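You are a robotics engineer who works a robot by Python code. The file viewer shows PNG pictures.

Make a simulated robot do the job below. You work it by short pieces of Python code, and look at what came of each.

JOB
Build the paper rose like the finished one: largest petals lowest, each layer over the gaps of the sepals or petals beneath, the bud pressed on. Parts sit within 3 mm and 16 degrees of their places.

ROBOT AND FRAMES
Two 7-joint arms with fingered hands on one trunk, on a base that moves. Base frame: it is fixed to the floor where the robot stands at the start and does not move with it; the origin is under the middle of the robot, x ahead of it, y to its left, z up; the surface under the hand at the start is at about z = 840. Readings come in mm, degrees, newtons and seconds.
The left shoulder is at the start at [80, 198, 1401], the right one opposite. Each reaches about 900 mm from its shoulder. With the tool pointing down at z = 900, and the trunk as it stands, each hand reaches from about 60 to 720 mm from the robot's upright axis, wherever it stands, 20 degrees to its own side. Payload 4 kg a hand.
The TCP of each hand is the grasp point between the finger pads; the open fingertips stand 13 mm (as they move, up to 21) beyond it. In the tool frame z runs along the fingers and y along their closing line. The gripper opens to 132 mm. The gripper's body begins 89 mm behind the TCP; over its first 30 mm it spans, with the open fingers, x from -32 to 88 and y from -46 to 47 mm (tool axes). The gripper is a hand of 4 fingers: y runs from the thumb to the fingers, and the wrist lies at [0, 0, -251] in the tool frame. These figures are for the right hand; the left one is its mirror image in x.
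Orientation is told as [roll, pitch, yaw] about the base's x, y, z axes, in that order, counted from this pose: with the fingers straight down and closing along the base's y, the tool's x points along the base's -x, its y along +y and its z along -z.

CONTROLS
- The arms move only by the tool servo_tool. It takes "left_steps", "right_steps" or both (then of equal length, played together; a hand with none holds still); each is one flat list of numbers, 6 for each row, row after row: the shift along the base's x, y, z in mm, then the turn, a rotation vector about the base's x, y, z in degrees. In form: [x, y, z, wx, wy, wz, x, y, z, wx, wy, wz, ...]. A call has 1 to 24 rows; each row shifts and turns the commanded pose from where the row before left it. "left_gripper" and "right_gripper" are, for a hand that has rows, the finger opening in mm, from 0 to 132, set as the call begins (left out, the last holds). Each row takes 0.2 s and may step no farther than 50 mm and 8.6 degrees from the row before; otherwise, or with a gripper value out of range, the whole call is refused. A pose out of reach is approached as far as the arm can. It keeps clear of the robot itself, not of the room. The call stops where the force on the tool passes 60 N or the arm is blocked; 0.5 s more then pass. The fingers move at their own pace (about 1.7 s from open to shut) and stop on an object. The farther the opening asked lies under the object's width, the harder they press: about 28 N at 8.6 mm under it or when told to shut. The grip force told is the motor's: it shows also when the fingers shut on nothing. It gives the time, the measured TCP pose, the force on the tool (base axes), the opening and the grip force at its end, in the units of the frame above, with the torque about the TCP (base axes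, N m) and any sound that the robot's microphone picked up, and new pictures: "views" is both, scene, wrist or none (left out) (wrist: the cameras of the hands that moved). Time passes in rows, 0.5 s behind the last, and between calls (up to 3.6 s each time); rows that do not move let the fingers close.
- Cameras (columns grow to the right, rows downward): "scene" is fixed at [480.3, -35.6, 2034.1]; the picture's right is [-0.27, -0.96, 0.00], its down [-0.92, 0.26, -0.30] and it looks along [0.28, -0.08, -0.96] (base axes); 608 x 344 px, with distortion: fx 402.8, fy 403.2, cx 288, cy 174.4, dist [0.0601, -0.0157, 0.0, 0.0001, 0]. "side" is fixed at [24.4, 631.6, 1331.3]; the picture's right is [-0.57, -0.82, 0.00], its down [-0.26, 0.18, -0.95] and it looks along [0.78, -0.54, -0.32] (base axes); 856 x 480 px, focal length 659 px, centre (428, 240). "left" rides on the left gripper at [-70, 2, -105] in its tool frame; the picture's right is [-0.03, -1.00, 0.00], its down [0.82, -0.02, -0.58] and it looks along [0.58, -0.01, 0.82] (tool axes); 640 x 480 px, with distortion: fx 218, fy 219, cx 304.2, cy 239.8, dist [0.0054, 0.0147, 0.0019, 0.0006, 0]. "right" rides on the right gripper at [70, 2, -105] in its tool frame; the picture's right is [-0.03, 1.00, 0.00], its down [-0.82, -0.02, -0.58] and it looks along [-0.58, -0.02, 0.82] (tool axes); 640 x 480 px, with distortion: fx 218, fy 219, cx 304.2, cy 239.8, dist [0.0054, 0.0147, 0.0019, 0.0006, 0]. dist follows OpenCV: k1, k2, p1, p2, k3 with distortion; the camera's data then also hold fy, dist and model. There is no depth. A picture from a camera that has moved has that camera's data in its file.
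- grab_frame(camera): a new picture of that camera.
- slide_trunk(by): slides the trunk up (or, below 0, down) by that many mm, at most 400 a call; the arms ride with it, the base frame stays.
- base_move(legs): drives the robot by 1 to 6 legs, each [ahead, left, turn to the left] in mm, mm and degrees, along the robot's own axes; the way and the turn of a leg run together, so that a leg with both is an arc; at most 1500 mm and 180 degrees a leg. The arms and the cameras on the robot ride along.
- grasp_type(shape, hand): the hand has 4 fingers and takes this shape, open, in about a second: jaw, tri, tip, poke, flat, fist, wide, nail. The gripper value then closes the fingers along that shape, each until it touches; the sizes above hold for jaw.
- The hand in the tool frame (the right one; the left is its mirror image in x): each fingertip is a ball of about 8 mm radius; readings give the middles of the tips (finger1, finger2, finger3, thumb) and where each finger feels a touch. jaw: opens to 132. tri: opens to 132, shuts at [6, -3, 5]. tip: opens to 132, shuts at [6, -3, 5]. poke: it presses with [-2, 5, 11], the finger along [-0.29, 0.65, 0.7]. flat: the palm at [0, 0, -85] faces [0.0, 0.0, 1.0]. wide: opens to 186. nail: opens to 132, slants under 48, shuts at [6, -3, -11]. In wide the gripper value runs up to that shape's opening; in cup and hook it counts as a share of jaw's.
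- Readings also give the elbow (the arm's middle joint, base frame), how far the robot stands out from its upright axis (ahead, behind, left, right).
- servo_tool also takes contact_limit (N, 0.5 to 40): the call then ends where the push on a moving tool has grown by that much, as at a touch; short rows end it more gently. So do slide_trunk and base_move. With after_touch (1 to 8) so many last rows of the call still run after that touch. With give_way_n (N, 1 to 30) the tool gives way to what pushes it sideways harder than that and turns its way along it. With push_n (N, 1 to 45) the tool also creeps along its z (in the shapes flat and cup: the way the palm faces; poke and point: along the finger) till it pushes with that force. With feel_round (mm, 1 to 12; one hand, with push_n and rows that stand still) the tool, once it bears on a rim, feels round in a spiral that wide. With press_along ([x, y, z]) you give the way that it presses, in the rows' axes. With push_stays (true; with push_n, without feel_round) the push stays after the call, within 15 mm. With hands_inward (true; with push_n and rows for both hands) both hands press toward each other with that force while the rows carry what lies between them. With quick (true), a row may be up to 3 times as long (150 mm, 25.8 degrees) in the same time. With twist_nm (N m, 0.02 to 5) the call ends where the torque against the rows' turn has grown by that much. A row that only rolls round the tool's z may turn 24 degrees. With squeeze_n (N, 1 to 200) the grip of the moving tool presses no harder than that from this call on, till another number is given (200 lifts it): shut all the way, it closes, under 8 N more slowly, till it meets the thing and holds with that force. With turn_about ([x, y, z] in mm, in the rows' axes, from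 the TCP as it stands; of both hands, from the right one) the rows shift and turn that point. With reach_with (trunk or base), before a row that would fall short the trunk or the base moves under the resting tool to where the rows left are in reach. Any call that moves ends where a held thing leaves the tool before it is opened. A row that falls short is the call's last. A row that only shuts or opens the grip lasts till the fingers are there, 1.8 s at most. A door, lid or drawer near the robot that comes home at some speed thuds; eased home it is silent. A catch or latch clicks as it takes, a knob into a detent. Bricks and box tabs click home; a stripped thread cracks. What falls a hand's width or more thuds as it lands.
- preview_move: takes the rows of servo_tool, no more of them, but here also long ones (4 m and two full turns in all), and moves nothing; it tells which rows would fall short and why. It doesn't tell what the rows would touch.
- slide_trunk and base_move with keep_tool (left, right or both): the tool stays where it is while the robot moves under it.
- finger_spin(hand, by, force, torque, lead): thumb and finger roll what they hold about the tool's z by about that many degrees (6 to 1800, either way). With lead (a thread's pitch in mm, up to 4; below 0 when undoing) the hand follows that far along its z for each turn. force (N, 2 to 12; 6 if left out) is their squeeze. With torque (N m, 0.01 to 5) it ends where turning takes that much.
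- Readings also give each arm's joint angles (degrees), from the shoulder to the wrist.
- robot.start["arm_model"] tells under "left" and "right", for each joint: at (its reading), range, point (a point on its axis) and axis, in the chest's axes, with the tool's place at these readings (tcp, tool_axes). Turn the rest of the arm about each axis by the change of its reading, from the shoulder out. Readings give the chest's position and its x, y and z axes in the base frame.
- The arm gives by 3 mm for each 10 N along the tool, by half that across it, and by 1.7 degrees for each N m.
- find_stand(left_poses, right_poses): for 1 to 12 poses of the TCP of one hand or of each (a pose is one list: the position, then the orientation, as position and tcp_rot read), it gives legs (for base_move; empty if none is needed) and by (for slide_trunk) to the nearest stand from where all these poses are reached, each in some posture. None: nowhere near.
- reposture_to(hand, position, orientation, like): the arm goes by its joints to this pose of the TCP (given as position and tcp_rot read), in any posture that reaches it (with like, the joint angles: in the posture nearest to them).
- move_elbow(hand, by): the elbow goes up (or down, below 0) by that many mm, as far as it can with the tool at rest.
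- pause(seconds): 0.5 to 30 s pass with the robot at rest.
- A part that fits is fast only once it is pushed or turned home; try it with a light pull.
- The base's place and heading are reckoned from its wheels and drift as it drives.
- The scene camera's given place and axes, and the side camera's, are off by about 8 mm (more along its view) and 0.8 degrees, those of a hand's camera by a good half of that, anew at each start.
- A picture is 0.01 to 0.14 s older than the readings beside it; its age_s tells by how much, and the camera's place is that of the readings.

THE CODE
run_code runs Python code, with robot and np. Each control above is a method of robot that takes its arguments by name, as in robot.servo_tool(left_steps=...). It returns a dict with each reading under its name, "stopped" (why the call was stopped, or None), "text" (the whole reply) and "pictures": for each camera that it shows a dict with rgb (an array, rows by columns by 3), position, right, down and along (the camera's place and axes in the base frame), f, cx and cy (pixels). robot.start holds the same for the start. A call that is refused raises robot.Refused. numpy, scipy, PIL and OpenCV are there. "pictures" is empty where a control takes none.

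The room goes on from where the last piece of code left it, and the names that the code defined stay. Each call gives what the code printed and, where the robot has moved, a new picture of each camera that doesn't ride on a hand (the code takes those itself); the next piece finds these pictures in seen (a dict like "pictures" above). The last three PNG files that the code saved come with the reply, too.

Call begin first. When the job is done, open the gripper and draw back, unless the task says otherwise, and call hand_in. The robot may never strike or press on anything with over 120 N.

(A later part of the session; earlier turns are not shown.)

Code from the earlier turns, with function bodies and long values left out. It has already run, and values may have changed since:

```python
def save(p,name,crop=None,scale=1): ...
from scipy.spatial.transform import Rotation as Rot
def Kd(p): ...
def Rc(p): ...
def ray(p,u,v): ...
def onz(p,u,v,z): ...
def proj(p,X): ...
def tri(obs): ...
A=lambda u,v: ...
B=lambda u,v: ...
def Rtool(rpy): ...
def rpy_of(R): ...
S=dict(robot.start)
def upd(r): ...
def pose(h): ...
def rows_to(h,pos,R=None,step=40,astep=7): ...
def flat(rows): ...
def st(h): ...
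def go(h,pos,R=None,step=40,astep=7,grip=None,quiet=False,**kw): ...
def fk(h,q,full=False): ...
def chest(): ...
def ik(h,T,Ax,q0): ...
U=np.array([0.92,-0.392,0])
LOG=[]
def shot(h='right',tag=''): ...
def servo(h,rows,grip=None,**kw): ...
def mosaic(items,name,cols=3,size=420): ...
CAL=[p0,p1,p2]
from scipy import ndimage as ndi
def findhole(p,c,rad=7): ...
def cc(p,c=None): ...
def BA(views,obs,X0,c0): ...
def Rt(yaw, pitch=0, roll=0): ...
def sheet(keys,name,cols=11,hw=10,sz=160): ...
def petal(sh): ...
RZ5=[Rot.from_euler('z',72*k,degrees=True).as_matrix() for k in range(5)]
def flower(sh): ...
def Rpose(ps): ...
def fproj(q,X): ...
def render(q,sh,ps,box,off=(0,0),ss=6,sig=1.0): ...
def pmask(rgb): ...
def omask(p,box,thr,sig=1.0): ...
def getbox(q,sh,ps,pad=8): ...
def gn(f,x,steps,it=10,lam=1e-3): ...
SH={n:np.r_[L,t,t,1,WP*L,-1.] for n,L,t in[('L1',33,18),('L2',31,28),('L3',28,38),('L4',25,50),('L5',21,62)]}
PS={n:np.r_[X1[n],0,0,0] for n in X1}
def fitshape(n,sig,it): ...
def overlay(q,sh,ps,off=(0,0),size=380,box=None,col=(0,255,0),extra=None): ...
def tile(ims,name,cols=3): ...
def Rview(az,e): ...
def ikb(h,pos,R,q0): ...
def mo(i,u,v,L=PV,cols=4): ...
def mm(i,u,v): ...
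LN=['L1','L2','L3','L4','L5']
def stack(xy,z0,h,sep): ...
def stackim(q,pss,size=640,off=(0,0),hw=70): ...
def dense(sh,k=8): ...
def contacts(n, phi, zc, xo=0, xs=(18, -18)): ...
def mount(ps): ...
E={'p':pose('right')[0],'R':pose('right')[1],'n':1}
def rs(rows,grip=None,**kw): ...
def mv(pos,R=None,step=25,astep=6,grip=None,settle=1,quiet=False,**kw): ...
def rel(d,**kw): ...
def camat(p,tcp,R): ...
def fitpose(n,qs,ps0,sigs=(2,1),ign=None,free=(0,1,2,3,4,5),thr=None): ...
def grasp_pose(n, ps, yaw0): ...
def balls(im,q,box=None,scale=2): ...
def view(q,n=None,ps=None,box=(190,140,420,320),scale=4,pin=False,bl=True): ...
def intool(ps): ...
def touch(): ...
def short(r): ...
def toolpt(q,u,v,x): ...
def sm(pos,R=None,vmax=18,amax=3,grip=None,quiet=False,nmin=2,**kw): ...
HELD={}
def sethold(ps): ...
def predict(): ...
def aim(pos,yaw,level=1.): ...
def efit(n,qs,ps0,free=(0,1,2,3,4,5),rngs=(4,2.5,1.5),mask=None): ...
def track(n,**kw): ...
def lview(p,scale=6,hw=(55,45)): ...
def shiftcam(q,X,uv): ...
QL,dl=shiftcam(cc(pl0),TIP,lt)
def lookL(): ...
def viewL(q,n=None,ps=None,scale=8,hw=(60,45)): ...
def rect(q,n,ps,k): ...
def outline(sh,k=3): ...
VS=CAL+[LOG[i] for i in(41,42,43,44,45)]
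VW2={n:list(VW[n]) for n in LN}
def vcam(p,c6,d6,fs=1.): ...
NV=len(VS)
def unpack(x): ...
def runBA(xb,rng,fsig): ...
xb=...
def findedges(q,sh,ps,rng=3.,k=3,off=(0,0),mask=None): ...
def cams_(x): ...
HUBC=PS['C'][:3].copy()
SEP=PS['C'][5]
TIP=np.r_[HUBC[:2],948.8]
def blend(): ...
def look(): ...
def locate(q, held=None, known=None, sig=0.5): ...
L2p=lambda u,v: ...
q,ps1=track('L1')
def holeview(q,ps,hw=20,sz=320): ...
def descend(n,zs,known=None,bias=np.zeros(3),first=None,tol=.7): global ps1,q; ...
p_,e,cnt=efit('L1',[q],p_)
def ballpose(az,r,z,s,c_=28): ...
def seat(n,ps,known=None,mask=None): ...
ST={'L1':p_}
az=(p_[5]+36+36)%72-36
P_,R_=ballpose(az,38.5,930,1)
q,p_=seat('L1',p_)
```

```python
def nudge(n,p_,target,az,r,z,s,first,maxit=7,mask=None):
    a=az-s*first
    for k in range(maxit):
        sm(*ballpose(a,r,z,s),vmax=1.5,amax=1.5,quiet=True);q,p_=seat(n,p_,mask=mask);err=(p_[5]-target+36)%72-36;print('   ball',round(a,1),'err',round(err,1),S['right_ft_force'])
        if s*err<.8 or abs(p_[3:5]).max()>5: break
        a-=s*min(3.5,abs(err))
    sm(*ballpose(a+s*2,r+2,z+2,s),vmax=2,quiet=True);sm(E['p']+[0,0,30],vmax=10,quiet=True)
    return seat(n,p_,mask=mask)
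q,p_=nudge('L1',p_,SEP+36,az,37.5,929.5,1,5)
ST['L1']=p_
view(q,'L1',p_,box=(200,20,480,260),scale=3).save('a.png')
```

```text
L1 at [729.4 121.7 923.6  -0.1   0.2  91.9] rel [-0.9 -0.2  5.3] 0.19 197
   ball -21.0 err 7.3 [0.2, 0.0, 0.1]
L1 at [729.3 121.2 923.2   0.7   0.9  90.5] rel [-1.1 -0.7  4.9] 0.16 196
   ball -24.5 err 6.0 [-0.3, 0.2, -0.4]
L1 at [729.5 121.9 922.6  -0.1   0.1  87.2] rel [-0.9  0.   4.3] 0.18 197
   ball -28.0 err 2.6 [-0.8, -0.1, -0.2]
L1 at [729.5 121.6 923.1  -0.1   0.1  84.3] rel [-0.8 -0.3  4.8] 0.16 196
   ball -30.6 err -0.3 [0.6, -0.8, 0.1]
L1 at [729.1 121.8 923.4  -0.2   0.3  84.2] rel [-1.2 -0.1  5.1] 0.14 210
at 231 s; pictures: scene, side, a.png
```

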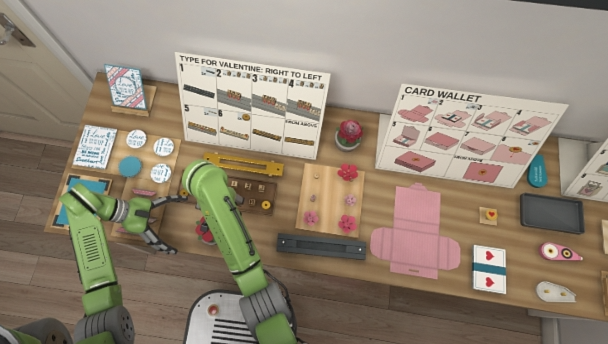

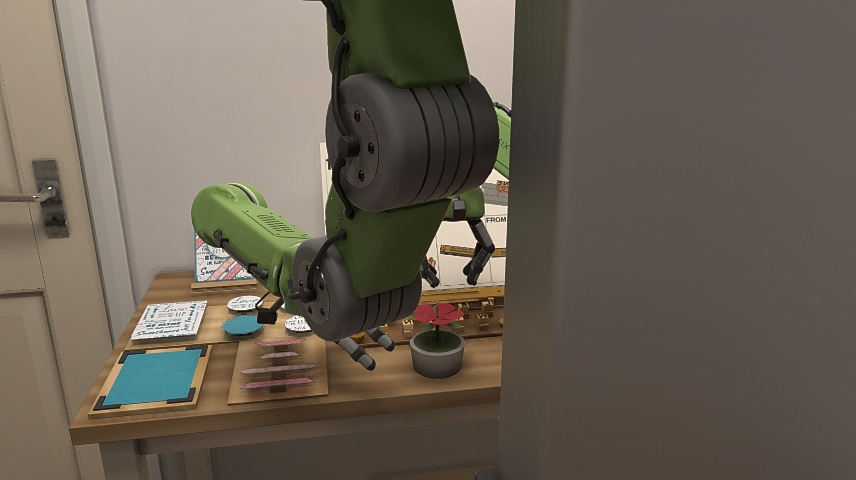

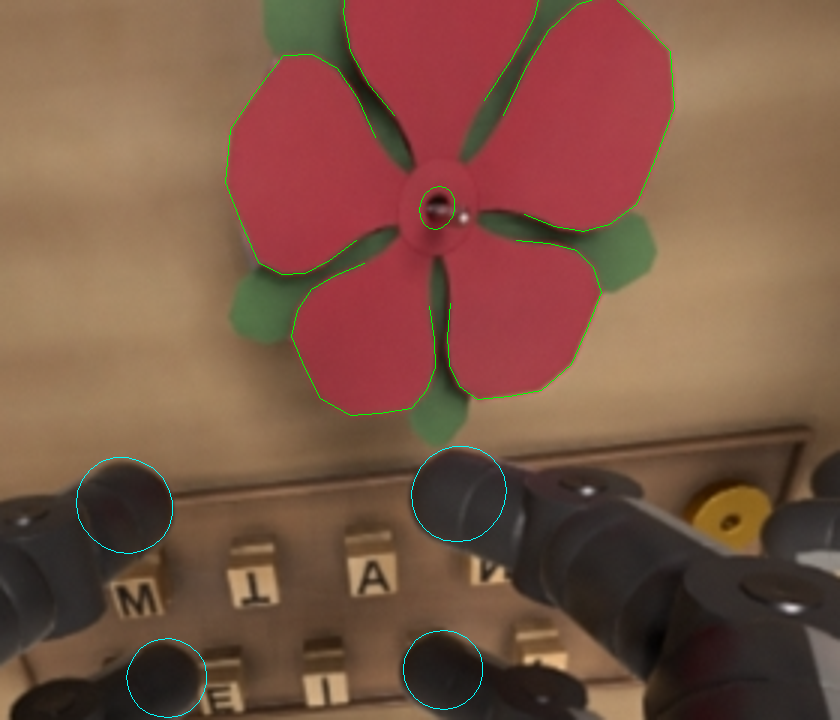

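```python
sm(E['p']+[0,-30,15],quiet=True,grip=76)
mv([770,-280,960],Rt(-12),step=35)
L2V=[]
for pos,a in[([800,-318,915],(-12,0)),([805,-320,905],(-12,10)),([785,-325,915],(-60,0))]:
    sm(pos,Rt(*a),amax=6,quiet=True);L2V.append(look())
p2_,e,cnt=efit('L2',L2V,PS['L2']);print(p2_,e,cnt)
tile([view(q_,'L2',p2_,box=(200,100,400,280),scale=3) for q_ in L2V],'a.png',3)
```

```text
est [ 770.  -280.3  959.8] [  0.    0.  -11.8] | right pos [ 770.1 -280.6  959.6] rot [  0.    0.  -11.8] F [-0.4  0.2  0.7] w 75.5 gf 0.1 stop None
[ 791.2 -320.3  849.5   -2.2   16.1    6.4] 0.21719721372705061 675
at 241 s; pictures: scene, side, a.png
```

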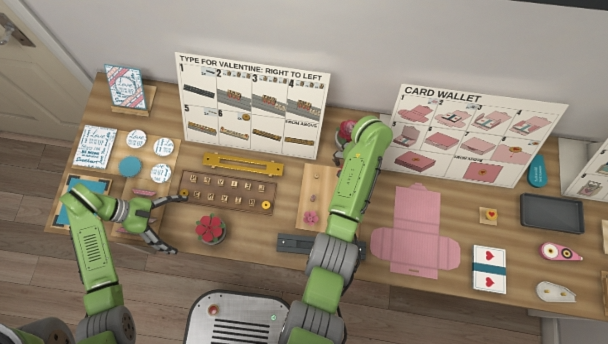

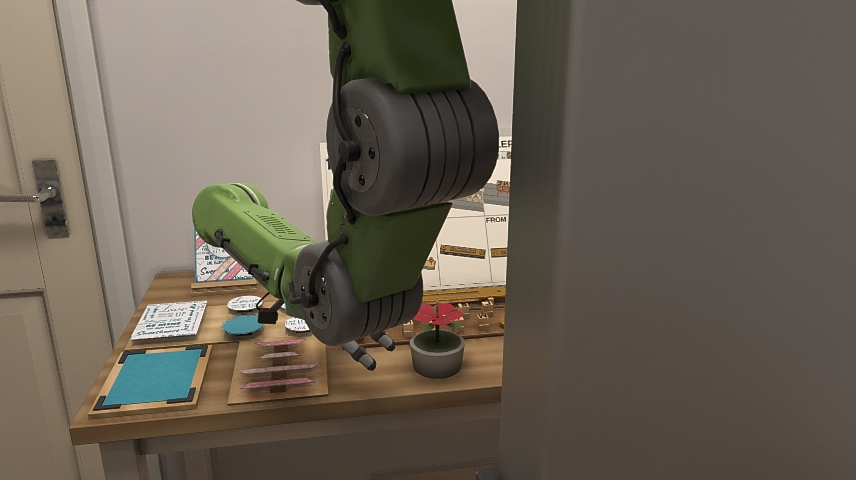

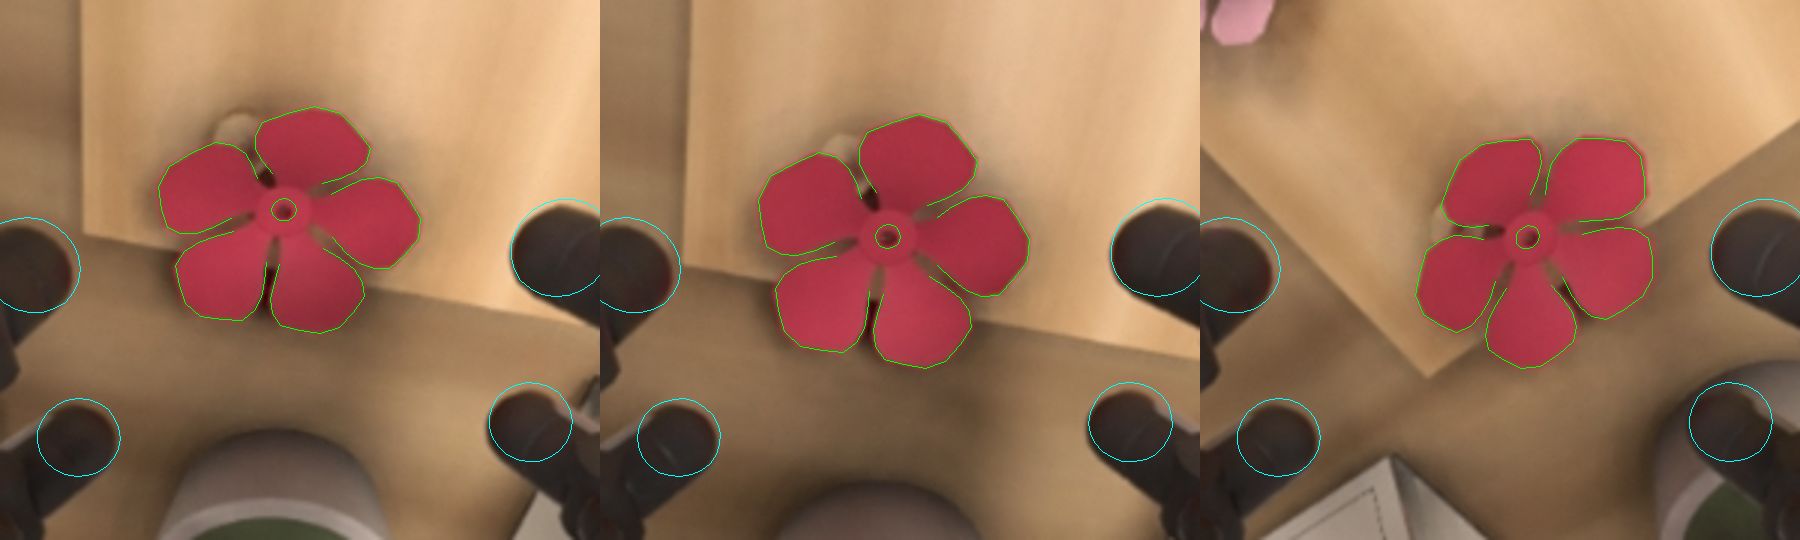

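```python
VS=VS+LOG[-3:];VW2['L2']=VW2['L2']+[NV,NV+1,NV+2];NV=len(VS);xb=np.r_[xb,np.zeros(18)]
for rng in(3,1.5): xb,e,sg=runBA(xb,rng,.002)
c6,fs,Ls,D=unpack(xb);print(np.round(xb[:7],2).tolist(),Ls['L2'],D[-3:])
SH['L2'],PS['L2']=Ls['L2'][0].copy(),Ls['L2'][1].copy()
CQ=[vcam(p,c6,d) for p,d in zip(VS[-3:],D[-3:])]
f3=lambda i,u,v:(CQ[i],(u-600*i+.5)/3-.5+200,(v+.5)/3-.5+100)
TC,e=tri([f3(0,85,233),f3(1,683,264),f3(2,1429,378),(cc(CAL[1]),224,295),(cc(CAL[11]),229,274)]);print('corner',TC,e,TC@U)
e2=onz(*f3(1,1195,358),TC[2]);print(e2,e2@U)
print('peg',onz(*f3(0,238,133),857),onz(*f3(1,845,153),857))
def dense(sh,k=8):
    sh=sh.copy();wm=sh[9];sh[9]=wm*.95;sh[10]=wm*.72;sh[11]=wm*.5;sh[12]=wm*.3
    g=petal(sh);g=ndi.zoom(g,(k,k,1),order=1).reshape(-1,3)
    return np.concatenate([g@R.T for R in RZ5])
DEN={n:dense(SH[n]) for n in LN}
def contacts(n,phi,zc,xo=0,xs=(18,-18),rb=7.):
    Pn=DEN[n]@Rot.from_euler('z',90+phi,degrees=True).as_matrix().T+[xo,0,0];out=[]
    for s in(1,-1):
        for x in xs:
            d2=rb**2-(Pn[:,0]-x)**2-(Pn[:,2]-zc)**2;ok=d2>0
            y=s*Pn[ok,1]+np.sqrt(d2[ok]);i=y.argmax();C=np.array([x,s*y[i],zc]);out.append((C,Pn[ok][i],(Pn[ok][i]-C)/rb))
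    return out
for n,zc in dict(L1=6,L2=11.5,L3=13,L4=13,L5=13.5).items():
    for phi in(0,18):
        o=contacts(n,phi,zc);print(n,phi,' | '.join(f'y{C[1]:.1f} pz{p[2]:.1f} n{np.round(nn,2).tolist()}' for C,p,nn in o))
```

```text
[3.4, 5.05, 6.26, -0.16, -0.13, 0.57, 1.0] (array([30.6, 39.2, 11.7,  0.2,  4. ,  4.3,  6.3,  9.5, 12.2, 13.1, 12.4,  8. ,  2.9,  0.2]), array([ 790.6, -319.2,  849.5,   -2.1,   16.8,    6.4])) [[-0.6  0.6 -0.   0.1  0.  -0. ]
 [-0.   0.8 -0.2  0.1  0.  -0. ]
 [-0.9 -0.4 -0.2 -0.   0.1  0. ]]
corner [ 785.1 -373.7  845.2] [0.5, 0.3, 0.6, 1.1, 1.8] 868.7850022347108
[ 844.5 -244.9  845.2] 872.9185136395884
peg [ 769.1 -323.7  857. ] [ 769.4 -323.2  857. ]
L1 0 y32.6 pz5.8 n[-0.8, -0.6, -0.04] | y32.6 pz5.8 n[0.8, -0.6, -0.04] | y-40.0 pz6.8 n[0.07, 0.99, 0.12] | y-40.0 pz6.8 n[-0.07, 0.99, 0.12]
L1 18 y33.7 pz6.0 n[-0.06, -1.0, -0.0] | y41.0 pz6.8 n[0.3, -0.95, 0.12] | y-33.7 pz6.0 n[-0.06, 1.0, -0.0] | y-41.0 pz6.8 n[0.3, 0.95, 0.12]
L2 0 y26.6 pz10.6 n[-0.82, -0.56, -0.13] | y26.6 pz10.6 n[0.82, -0.56, -0.13] | y-35.4 pz13.2 n[-0.27, 0.93, 0.25] | y-35.4 pz13.2 n[0.27, 0.93, 0.25]
L2 18 y30.0 pz12.0 n[-0.11, -0.99, 0.07] | y35.4 pz13.2 n[0.59, -0.77, 0.25] | y-30.0 pz12.0 n[-0.11, 0.99, 0.07] | y-35.4 pz13.2 n[0.59, 0.77, 0.25]
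L3 0 y22.1 pz11.7 n[-0.24, -0.95, -0.19] | y22.1 pz11.7 n[0.24, -0.95, -0.19] | y-29.7 pz15.0 n[-0.54, 0.79, 0.28] | y-29.7 pz15.0 n[0.54, 0.79, 0.28]
L3 18 y26.3 pz13.9 n[-0.13, -0.98, 0.13] | y28.2 pz14.9 n[0.86, -0.44, 0.27] | y-26.3 pz13.9 n[-0.13, 0.98, 0.13] | y-28.2 pz14.9 n[0.86, 0.44, 0.27]
L4 0 y18.4 pz12.3 n[-0.32, -0.94, -0.09] | y18.4 pz12.3 n[0.32, -0.94, -0.09] | y-23.6 pz14.9 n[-0.57, 0.78, 0.27] | y-23.6 pz14.9 n[0.57, 0.78, 0.27]
L4 18 y22.4 pz14.8 n[-0.21, -0.94, 0.26] | y19.2 pz12.9 n[0.94, -0.34, -0.02] | y-22.4 pz14.8 n[-0.21, 0.94, 0.26] | y-19.2 pz12.9 n[0.94, 0.34, -0.02]
L5 0 y14.6 pz14.7 n[-0.48, -0.86, 0.18] | y14.6 pz14.7 n[0.48, -0.86, 0.18] | y-16.9 pz15.9 n[-0.79, 0.51, 0.35] | y-16.9 pz15.9 n[0.79, 0.51, 0.35]
L5 18 y17.1 pz15.9 n[-0.67, -0.66, 0.35] | y11.4 pz12.8 n[0.56, -0.82, -0.1] | y-17.1 pz15.9 n[-0.67, 0.66, 0.35] | y-11.4 pz12.8 n[0.56, 0.82, -0.1]
at 241 s; pictures: none, as the robot has not moved
```

```python
p2_=PS['L2'].copy();dpush=np.array([np.cos(np.radians(78.4)),np.sin(np.radians(78.4)),0]);R_=Rt(-11.6)
B0=np.r_[p2_[:2]+[3,0]-dpush[:2]*37,859.5];P_=B0-R_@np.array([18,-38,5])
sm(P_+[0,0,40],R_,grip=60,amax=6);sm(P_+[0,0,15],R_,vmax=8,quiet=True);sm(P_,R_,vmax=4)
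def refit(n,ps):
    q=look();a,_=fitpose(n,[q],ps,sigs=(3,1.5));a,e,cnt=efit(n,[q],a);print(n,a,round(e,2),cnt,'tool',intool(a)[0],'F',S['right_ft_force']);return q,a
q,p2_=refit('L2',p2_);ims=[view(q,'L2',p2_,box=(190,110,420,290),scale=2)]
for k in range(5):
    sm(P_+dpush*7*(k+1),R_,vmax=2,quiet=True);q,p2_=refit('L2',p2_+np.r_[dpush*(5 if k else 0),0,0,0]);ims.append(view(q,'L2',p2_,box=(190,110,420,290),scale=2))
    if np.hypot(*p2_[3:5])>30 or p2_[:3]@U>861: break
tile(ims,'a.png',3)
```

```text
est [ 811.1 -321.8  904.1] [  0.1   0.  -11.3] | right pos [ 810.6 -321.7  903.6] rot [  0.1   0.  -11.3] F [ 0.7 -1.1 -0.5] w 59.7 gf 0.0 stop None
est [ 811.5 -322.2  864.1] [ -0.1   0.1 -11.4] | right pos [ 811.7 -322.5  863.6] rot [ -0.1   0.1 -11.4] F [0.6 0.1 0.4] w 59.7 gf 0.0 stop None
L2 [ 790.9 -319.2  849.9  -15.    12.4    5.8] 0.15 220 tool [20.7 -1.2 14.1] F [0.6, 0.1, 0.4]
L2 [ 790.8 -319.3  850.3  -15.    12.5    5.8] 0.14 224 tool [20.8 -8.4 14.3] F [-0.6, 0.8, 0.2]
L2 [ 791.6 -317.5  850.5  -25.6   10.8    6.9] 0.16 223 tool [ 20.1 -14.5  13.9] F [-0.5, 0.4, -0.5]
L2 [ 793.  -311.8  850.6  -26.9    7.9    7.1] 0.16 225 tool [ 19.6 -14.5  14.5] F [0.5, -0.4, -0.5]
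L2 [ 795.1 -303.6  850.2  -25.8   10.3    7.9] 0.15 225 tool [ 20.2 -14.4  14.4] F [0.3, -0.4, -0.2]
L2 [ 796.6 -298.   850.4  -27.2    6.6    7. ] 0.17 225 tool [ 19.2 -14.9  14.1] F [-0.3, -0.2, -1.2]
at 254 s; pictures: scene, side, a.png
```

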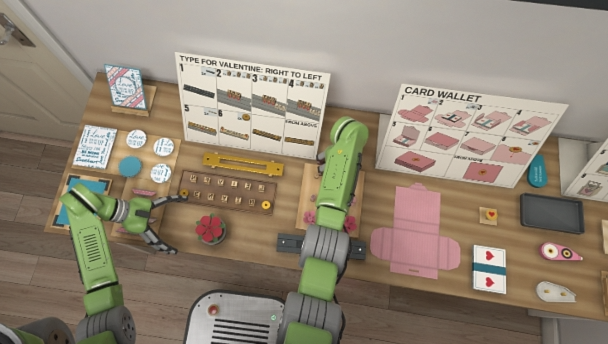

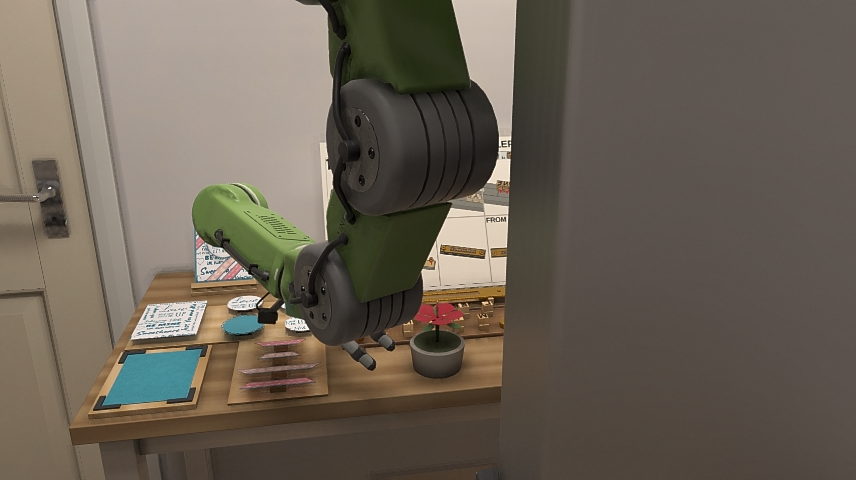

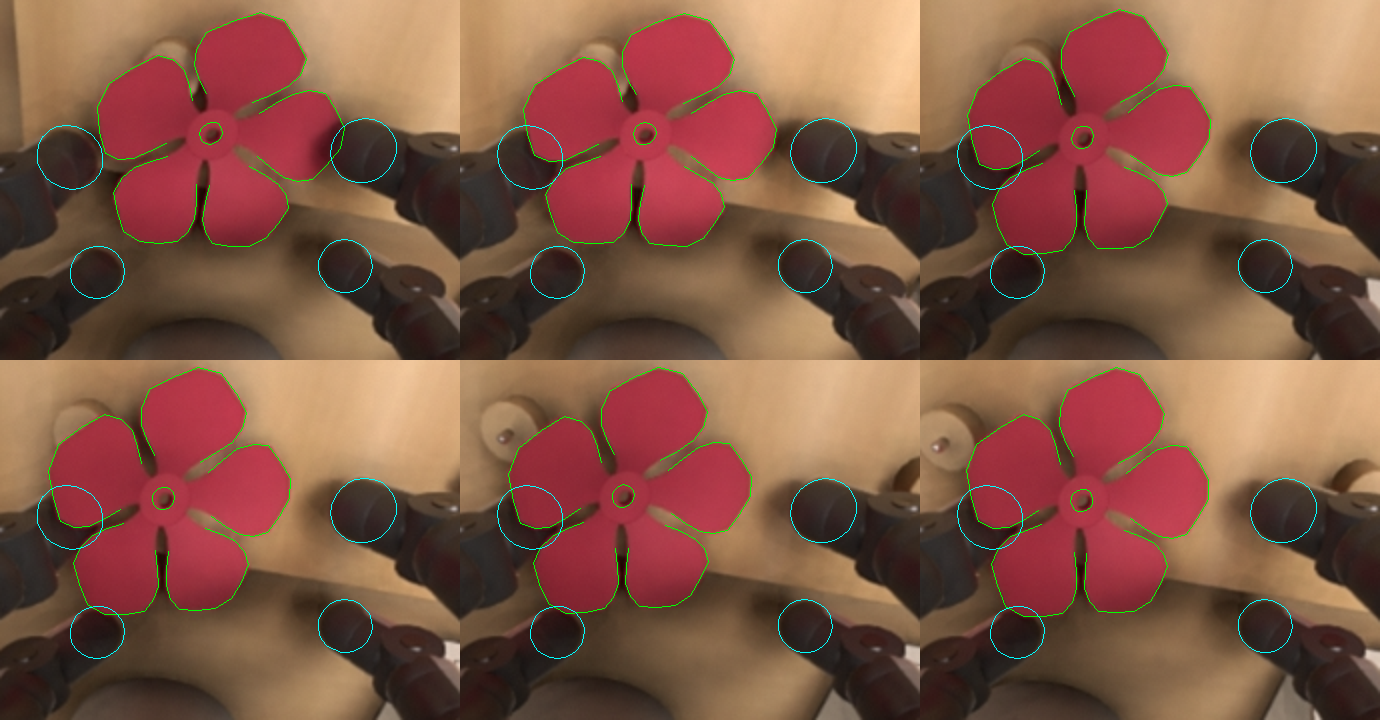

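```python
sm(P_+dpush*39,R_,vmax=2,grip=52,quiet=True,nmin=4);q,p2_=refit('L2',p2_+np.r_[dpush*8,0,0,0])
sm(P_+dpush*33,R_,vmax=2,grip=64,quiet=True);q,p2_=refit('L2',p2_+[0,0,0,10,-2,0])
sm(P_+dpush*29,R_,vmax=2,grip=72,quiet=True);q,p2_=refit('L2',np.r_[p2_[:3],0,0,p2_[5]])
sm(E['p']+[0,0,30],vmax=8,quiet=True);q,p2_=refit('L2',p2_)
view(q,'L2',p2_,box=(190,70,420,290),scale=3).save('a.png')
```

```text
L2 [ 798.  -291.   851.5  -27.3    6.     6.7] 0.17 225 tool [ 18.6 -11.2  14. ] F [-0.2, -0.5, 0.2]
L2 [ 797.4 -292.5  848.5   -0.1    0.2    8.7] 0.14 224 tool [20.1 -6.3 15.2] F [0.4, 0.0, -0.1]
L2 [ 797.9 -292.6  848.3   -0.1    0.     8.7] 0.15 224 tool [19.  -3.  16.2] F [0.9, -0.5, 0.2]
L2 [ 798.  -292.6  848.2   -0.    -0.1    8.7] 0.13 223 tool [19.  -2.8 45.7] F [0.0, -1.5, -0.3]
at 260 s; pictures: scene, side, a.png
```

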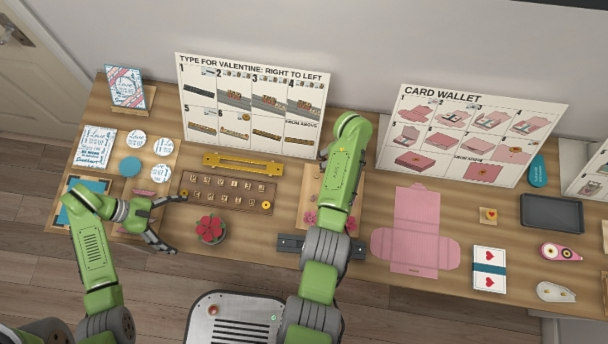

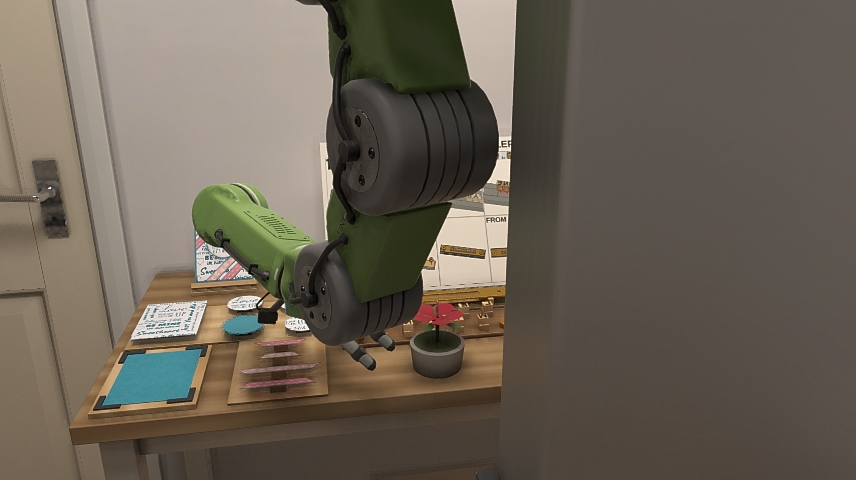

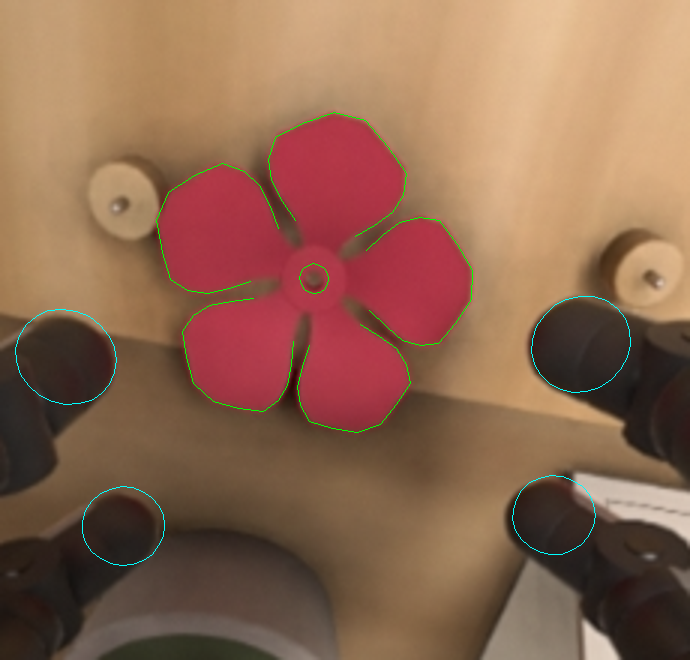

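```python
GY=dict(L2=(26.6,35.4,10.6,13.2),L3=(22.1,29.7,11.7,15.0),L4=(18.4,23.6,12.3,14.9),L5=(14.6,16.9,14.7,15.9))
def grasp_pose(n,ps,yaw0,low=2.5):
    k=round((yaw0+90-ps[5])/36);yaw=ps[5]+36*k-90;s=1 if k%2==0 else -1
    a,b,za,zb=GY[n];roll=-s*np.degrees((zb-za)/(a+b));R=Rt(yaw,0,roll)
    mid=ps[:3]+Rt(yaw)@np.array([0,s*(a-b)/2,-((za+zb)/2-low)])
    return mid-R@np.array([0,0,5]),R,s,yaw,a+b-16
def approach(n,ps,yaw0,low=2.5,extra=11):
    G,RG,s,yaw,wc=grasp_pose(n,ps,yaw0,low);print(G,yaw,s,wc)
    sm(G+[0,0,35],RG,grip=wc+extra+3,amax=6,quiet=True);q,ps=refit(n,ps);ps[3:5]=0
    for dz in(16,7,0):
        G,RG,s,yaw,wc=grasp_pose(n,ps,yaw0,low);sm(G+[0,0,dz],RG,vmax=5,grip=wc+extra,quiet=True);q,a=refit(n,ps)
        if np.hypot(*a[3:5])>3: print('touched');return q,a,wc
        ps=a.copy();ps[3:5]=0
    G,RG,s,yaw,wc=grasp_pose(n,ps,yaw0,low);print('off',RG.T@(G-E['p']))
    if np.linalg.norm(G-E['p'])>.5: sm(G,RG,quiet=True);q,a=refit(n,ps);print('off',RG.T@(grasp_pose(n,a,yaw0,low)[0]-E['p']))
    return q,a,wc
def closein(n,ps,ws,sq=2):
    ims=[];z0=ps[2]
    for w in ws:
        rs([[0]*6]*3,grip=w,squeeze_n=sq);q,ps=refit(n,ps);print('   w',w,S['right_grip_width'],S['right_grip_force'],S['right_mean force'],touch())
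        ims.append(view(q,n,ps,box=(220,160,390,300),scale=3))
        if S['right_grip_force']>1.2 or np.hypot(*ps[3:5])>6 or ps[2]-z0>3: break
    tile(ims,'a.png',min(3,len(ims)));sethold(ps);return q,ps
q,p2_,wc=approach('L2',p2_,-45,low=3)
view(q,'L2',p2_).save('a.png')
```

```text
[ 801.  -289.7  862.1] -45.31964691139888 -1 46.0
L2 [ 797.1 -292.4  848.    -0.    -0.2    8.7] 0.1 224 tool [ 0.9 -6.6 49.5] F [0.2, 0.4, 0.3]
L2 [ 797.6 -292.6  848.6    0.    -0.1    8.6] 0.1 225 tool [-0.1 -5.6 28.7] F [-0.9, 0.6, 0.4]
L2 [ 797.4 -291.5  848.     0.2   -0.1    8.7] 0.11 225 tool [ 0.3 -4.3 21. ] F [-0.3, -0.3, 0.0]
L2 [ 797.2 -292.4  848.3   -0.1    0.1    8.5] 0.11 225 tool [-0.7 -5.8 13.7] F [0.6, -0.9, -1.1]
off [-0.6 -1.   0.1]
L2 [ 797.4 -292.9  848.7   -0.1    0.1    8.5] 0.13 225 tool [-0.  -5.2 13.8] F [0.3, 0.6, 0.2]
off [-0.  -0.5  0.1]
at 266 s; pictures: scene, side, a.png
```

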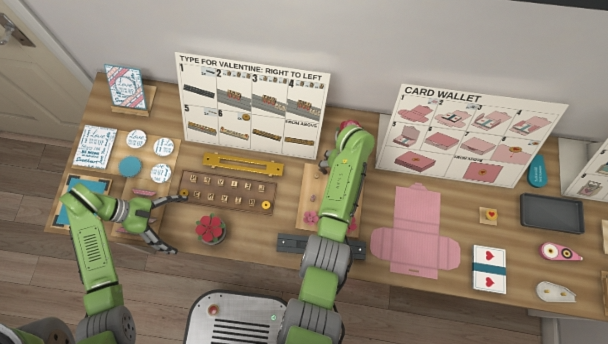

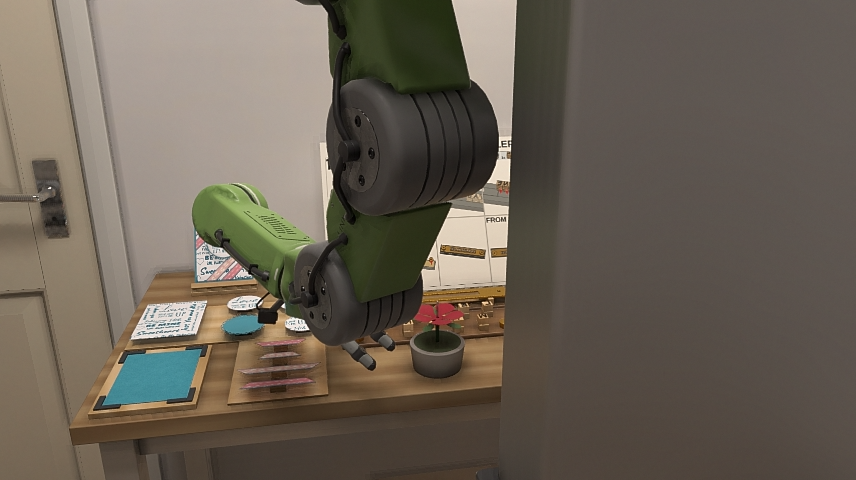

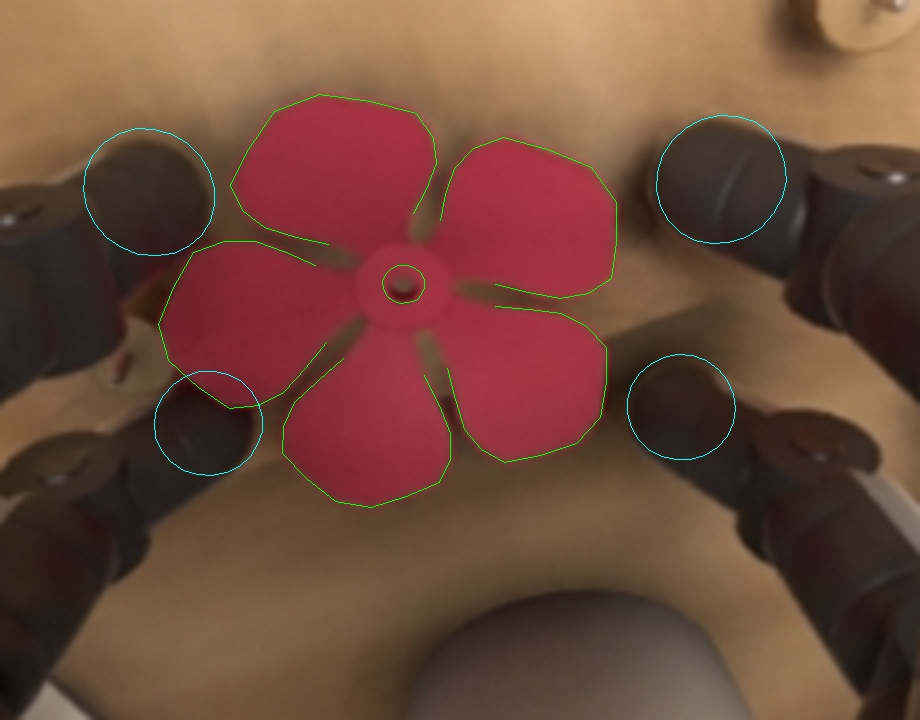

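```python
q,p2_=closein('L2',p2_,[51,48,45,42,39])
```

```text
L2 [ 797.8 -292.3  849.    -0.4    0.3    9. ] 0.13 225 tool [ 0.3 -4.6 13.7] F [0.6, 0.0, -0.2]
   w 51 51.0 0.1 [0.1, -0.07, 0.11] []
L2 [ 797.6 -292.5  849.2   -0.6   -0.2    9.2] 0.15 218 tool [ 0.3 -4.8 13.4] F [-0.6, 0.2, -1.2]
   w 48 48.4 1.3 [-0.33, 0.03, 0.17] ['right_touch: [[17.8, 25.1, 3.8], [-16.3, 25.3, 3.7], [-12.8, -27.5, 3.9], [12.8, -26.9, 3.9]]']
at 269 s; pictures: scene, side, a.png
```

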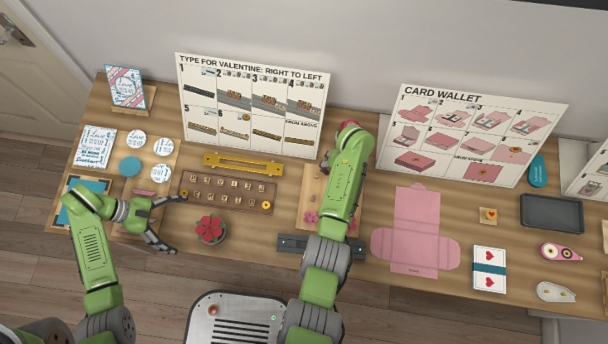

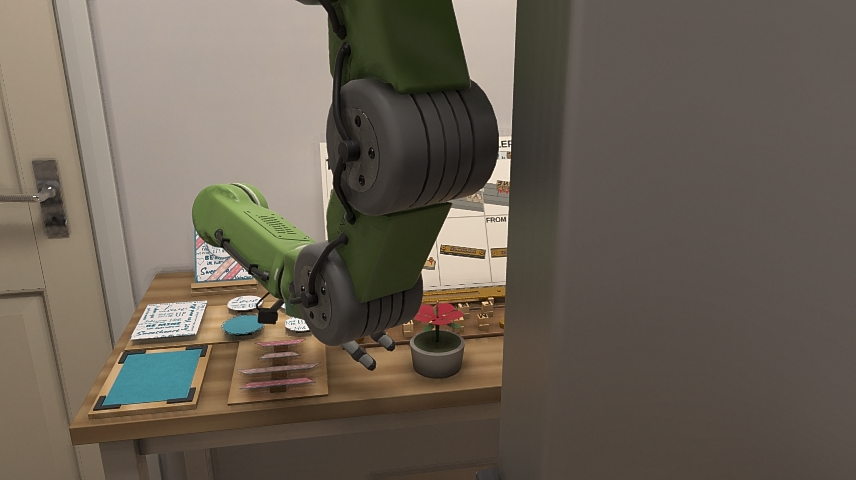

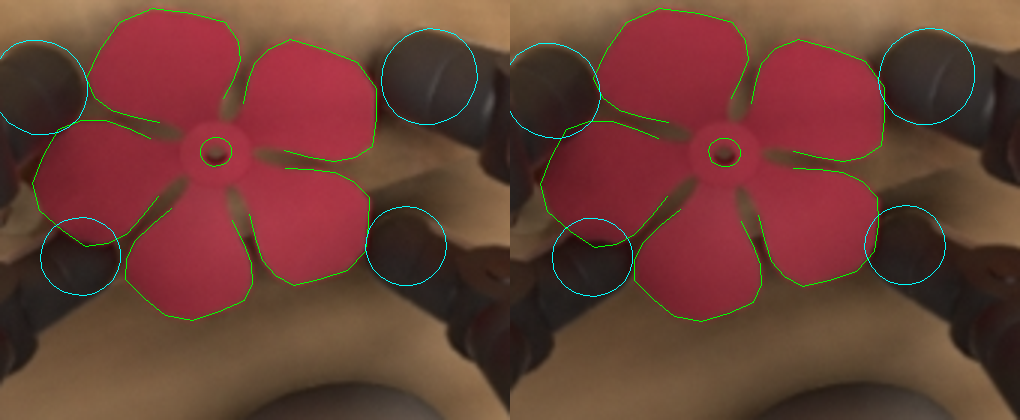

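```python
q,p2_=closein('L2',p2_,[44.8])
sm(E['p']+[0,0,15],vmax=4);q,ps1=track('L2');print(touch())
upd(robot.pause(seconds=1.5));q,ps1=track('L2');print(touch(),S['right_grip_force'])
```

```text
stopped in row 3 (right hand): the held thing left the tool; the commanded pose is now the measured one
L2 [ 801.  -287.6  850.     8.3   -9.6   15.8] 0.13 225 tool [ 1.3  1.4 12.7] F [-0.3, 0.6, 0.7]
   w 44.8 45.1 0.1 [-0.07, -0.15, 0.15] []
est [ 800.5 -289.7  877.1] [  2.3   0.  -45.3] | right pos [ 800.3 -289.4  876.6] rot [  2.3   0.  -45.3] F [ 0.1  0.1 -0.5] w 45.2 gf 0.0 stop None
271.3 L2 pose [ 800.5 -286.8  850.6    0.9  -19.1   18.5] in tool [ 1.9  1.3 26.7] moved [ 0.6 -0.2 14. ] 12.6 err 0.14 219
[]
272.8 L2 pose [ 800.6 -286.8  850.6    1.   -19.    18.6] in tool [ 1.9  1.3 26.7] moved [0. 0. 0.] 0.1 err 0.15 218
[] 0.0
at 273 s; pictures: scene, side, a.png
```

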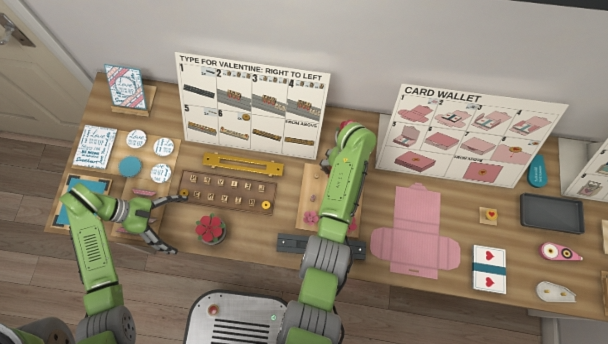

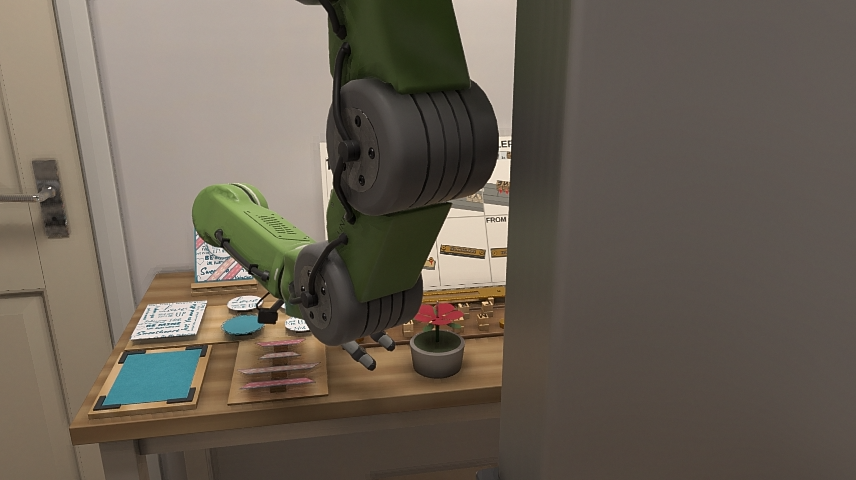

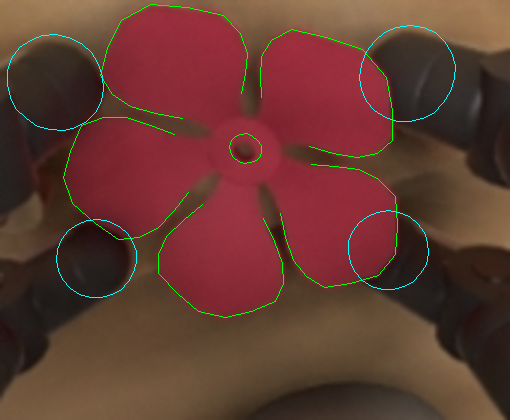

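```python
sm(E['p']+[0,0,8],grip=60,vmax=3,quiet=True);q,p2_=refit('L2',np.r_[799,-287,849,0,0,18])
def grasp_pose(n,ps,yaw0,low=2.5,rollf=0.):
    k=round((yaw0+90-ps[5])/36);yaw=ps[5]+36*k-90;s=1 if k%2==0 else -1
    a,b,za,zb=GY[n];roll=-s*np.degrees((zb-za)/(a+b))*ROLLF;R=Rt(yaw,0,roll)
    mid=ps[:3]+Rt(yaw)@np.array([0,s*(a-b)/2,-((za+zb)/2-low)])
    return mid-R@np.array([0,0,5]),R,s,yaw,a+b-16
ROLLF=.3
G,RG,s,yaw,wc=grasp_pose('L2',p2_,-36,7.5)
for x in(18,-18):
    for y in(36,-36): B=G+RG@np.array([x,y,5]);print(B,np.hypot(*(B[:2]-[769.3,-323.5])),np.hypot(*(B[:2]-[810.6,-223.5])))
view(q,'L2',p2_,box=(190,110,420,290),scale=3).save('a.png')
```

```text
L2 [ 801.9 -286.7  848.8    0.1   -0.3   17.8] 0.14 225 tool [ 1.   1.1 36.8] F [0.4, -0.4, -0.7]
[ 811.2 -243.5  853.7] 90.30738064109313 19.994466222241936
[ 768.7 -301.6  852.8] 21.890904122667248 88.64566100939957
[ 840.2 -264.7  853.7] 92.1247073691983 50.77355755927513
[ 797.8 -322.9  852.8] 28.473678949390166 100.18097964936275
at 275 s; pictures: scene, side, a.png
```

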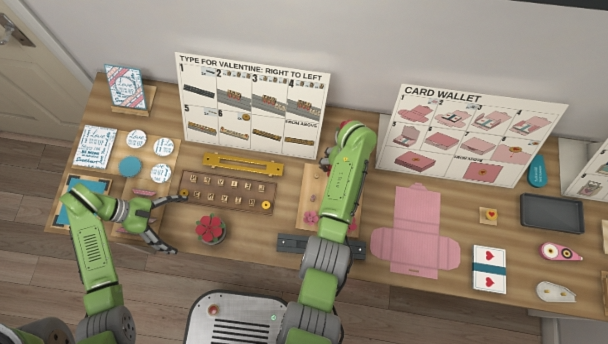

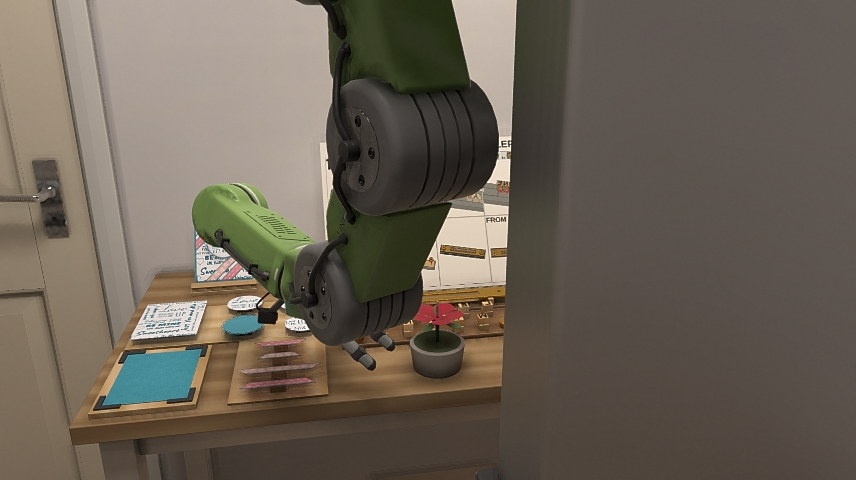

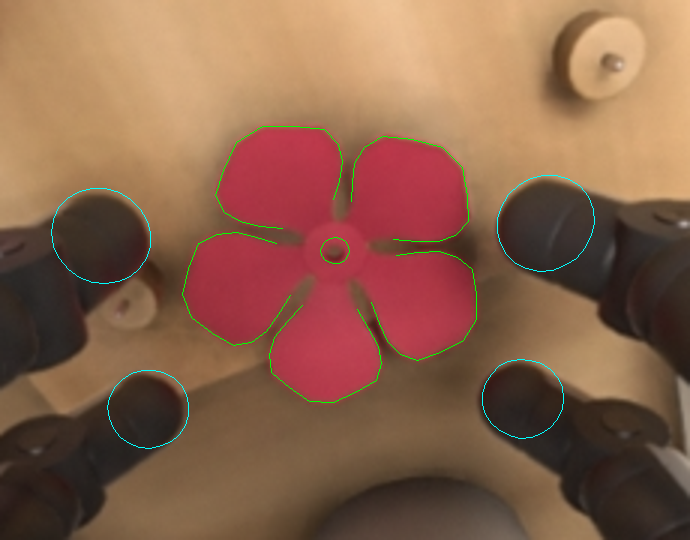

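```python
GY['L2']=(27.0,34.8,10.6,13.2)
q,p2_,wc=approach('L2',p2_,-36,low=7.7,extra=11);print(touch())
q,p2_=closein('L2',p2_,[50,46.5,43.4,40.3])
```

```text
[ 804.1 -283.6  858. ] -36.153457755548544 -1 45.8
L2 [ 801.  -286.7  848.9    0.    -0.3   17.8] 0.11 225 tool [ 0.7 -5.  44.2] F [-0.9, -0.4, -0.3]
L2 [ 801.  -286.2  848.2    0.1    0.    17.8] 0.11 225 tool [ 0.5 -3.4 26. ] F [0.4, -0.8, -0.5]
L2 [ 801.5 -286.4  849.3   -0.1    0.3   17.9] 0.11 225 tool [-0.3 -4.4 15.4] F [-0.3, -0.8, 0.4]
L2 [ 801.2 -286.8  848.5   -0.1    0.2   17.8] 0.13 225 tool [-0.6 -4.2 10.8] F [-0.6, 0.0, 4.2]
off [-0.6 -0.3  1.7]
L2 [ 801.1 -286.6  848.1   -0.1    0.3   17.9] 0.13 225 tool [ 0.  -3.7 10.9] F [-2.0, 1.5, 7.2]
off [-0.   0.2  1.7]
['right_touch: [-, [-14.1, 36.1, 14.8], [-18.2, -36.0, 13.8], -]']
L2 [ 800.8 -285.9  848.6    0.8   -0.3   17.9] 0.13 225 tool [ 0.8 -3.  10.6] F [-0.9, -1.8, 5.6]
   w 50 48.7 0.4 [-1.72, -0.36, 5.88] ['right_touch: [-, -, [-17.6, -31.8, 14.6], [17.2, -35.8, 14.1]]']
L2 [ 800.9 -282.6  849.2    5.8   -3.1   22.6] 0.13 223 tool [ 2.6 -0.3  9.9] F [-0.8, -2.5, 5.8]
   w 46.5 44.9 0.7 [-1.25, -1.81, 5.68] ['right_touch: [-, -, [-18.1, -29.0, 14.2], [16.5, -35.7, 14.1]]']
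at 283 s; pictures: scene, side, a.png
```

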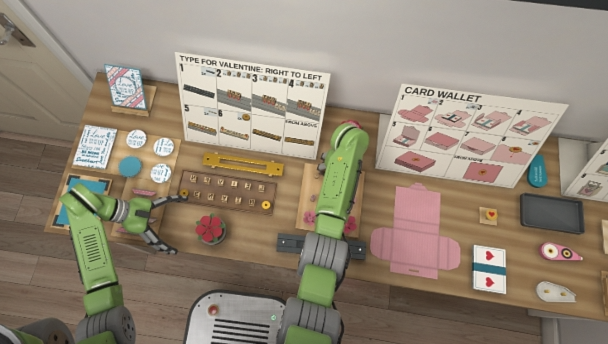

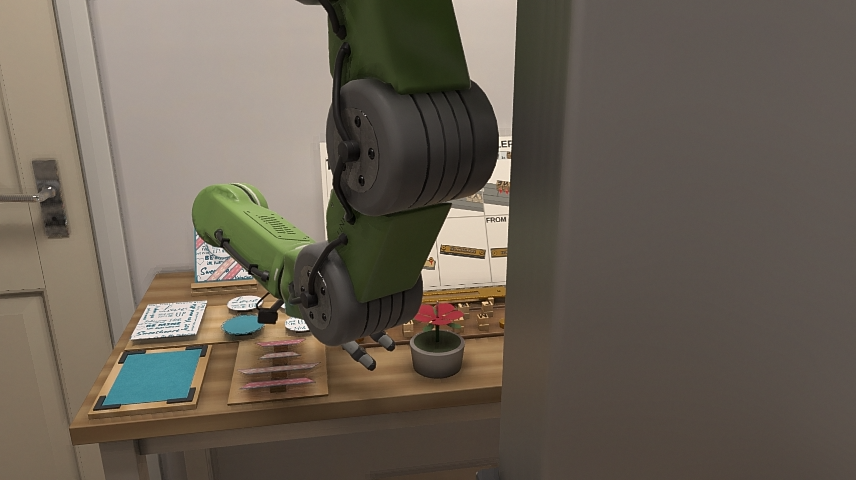

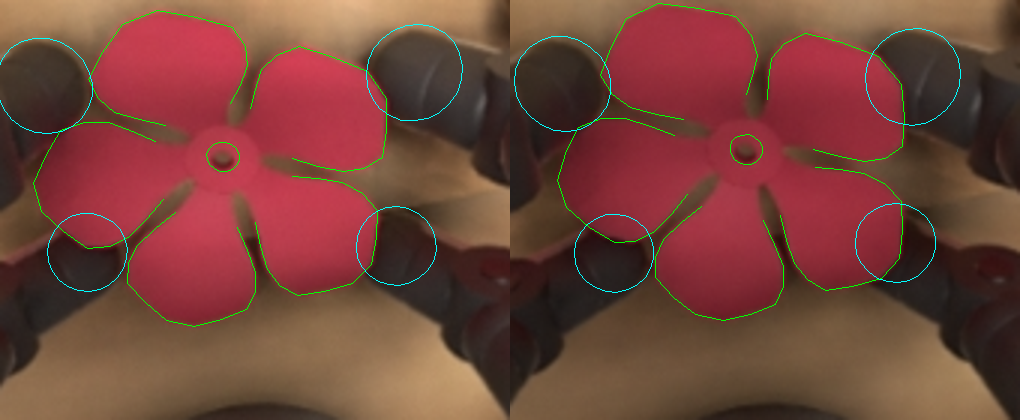

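```python
sm(E['p']+[0,0,3],grip=58,vmax=2,quiet=True);sm(E['p']+[0,0,18],vmax=6,quiet=True);q,p2_=refit('L2',np.r_[p2_[:3],0,0,p2_[5]])
ROLLF=1.
GY['L2']=(27.0,35.0,10.6,13.2)
G,RG,s,yaw,wc=grasp_pose('L2',p2_,-33,4.7)
for x in(18,-18):
    for y in(36,-36): B=G+RG@np.array([x,y,5]);print(B,np.hypot(*(B[:2]-[769.3,-323.5])),np.hypot(*(B[:2]-[810.6,-223.5])))
q,p2_,wc=approach('L2',p2_,-33,low=4.7,extra=9);print(touch(),S['right_mean force'] if 'right_mean force' in S else '')
view(q,'L2',p2_).save('a.png')
```

```text
L2 [ 802.9 -283.   849.9    0.1   -0.1   23.7] 0.14 225 tool [ 1.4  0.2 28.7] F [0.3, -0.3, -0.3]
[ 807.4 -239.4  858.6] 92.35118812185095 16.205714479549012
[ 771.2 -301.5  855.6] 22.05156663731339 87.41513579365719
[ 838.5 -257.5  858.6] 95.6317731361309 44.039165406242546
[ 802.3 -319.7  855.6] 33.2109270693064 96.53097364944193
[ 804.8 -279.7  862.1] -30.262305066486775 -1 46.0
L2 [ 802.6 -282.6  848.9    0.1   -0.2   23.8] 0.1 225 tool [-0.3 -6.1 47.4] F [-0.5, -0.6, -0.2]
L2 [ 803.  -282.8  848.7   -0.    -0.1   23.7] 0.13 225 tool [ 0.2 -5.  27.8] F [0.9, 0.4, -0.2]
L2 [ 802.2 -283.3  849.    -0.3    0.1   23.6] 0.11 225 tool [ 0.5 -4.7 18.9] F [-0.1, 0.0, 0.3]
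L2 [ 802.7 -282.8  848.5   -0.2    0.2   23.7] 0.12 225 tool [ 0.2 -3.8 12.4] F [0.5, -0.9, 1.4]
off [0.2 0.5 0.4]
L2 [ 802.6 -282.7  848.9   -0.2    0.2   23.6] 0.14 225 tool [ 0.3 -4.3 12.2] F [-0.4, -0.2, 1.1]
off [ 0.2 -0.   0.2]
['right_touch: [-, -, [-17.9, -35.7, 15.2], -]'] [-1.25, -1.81, 5.68]
at 291 s; pictures: scene, side, a.png
```

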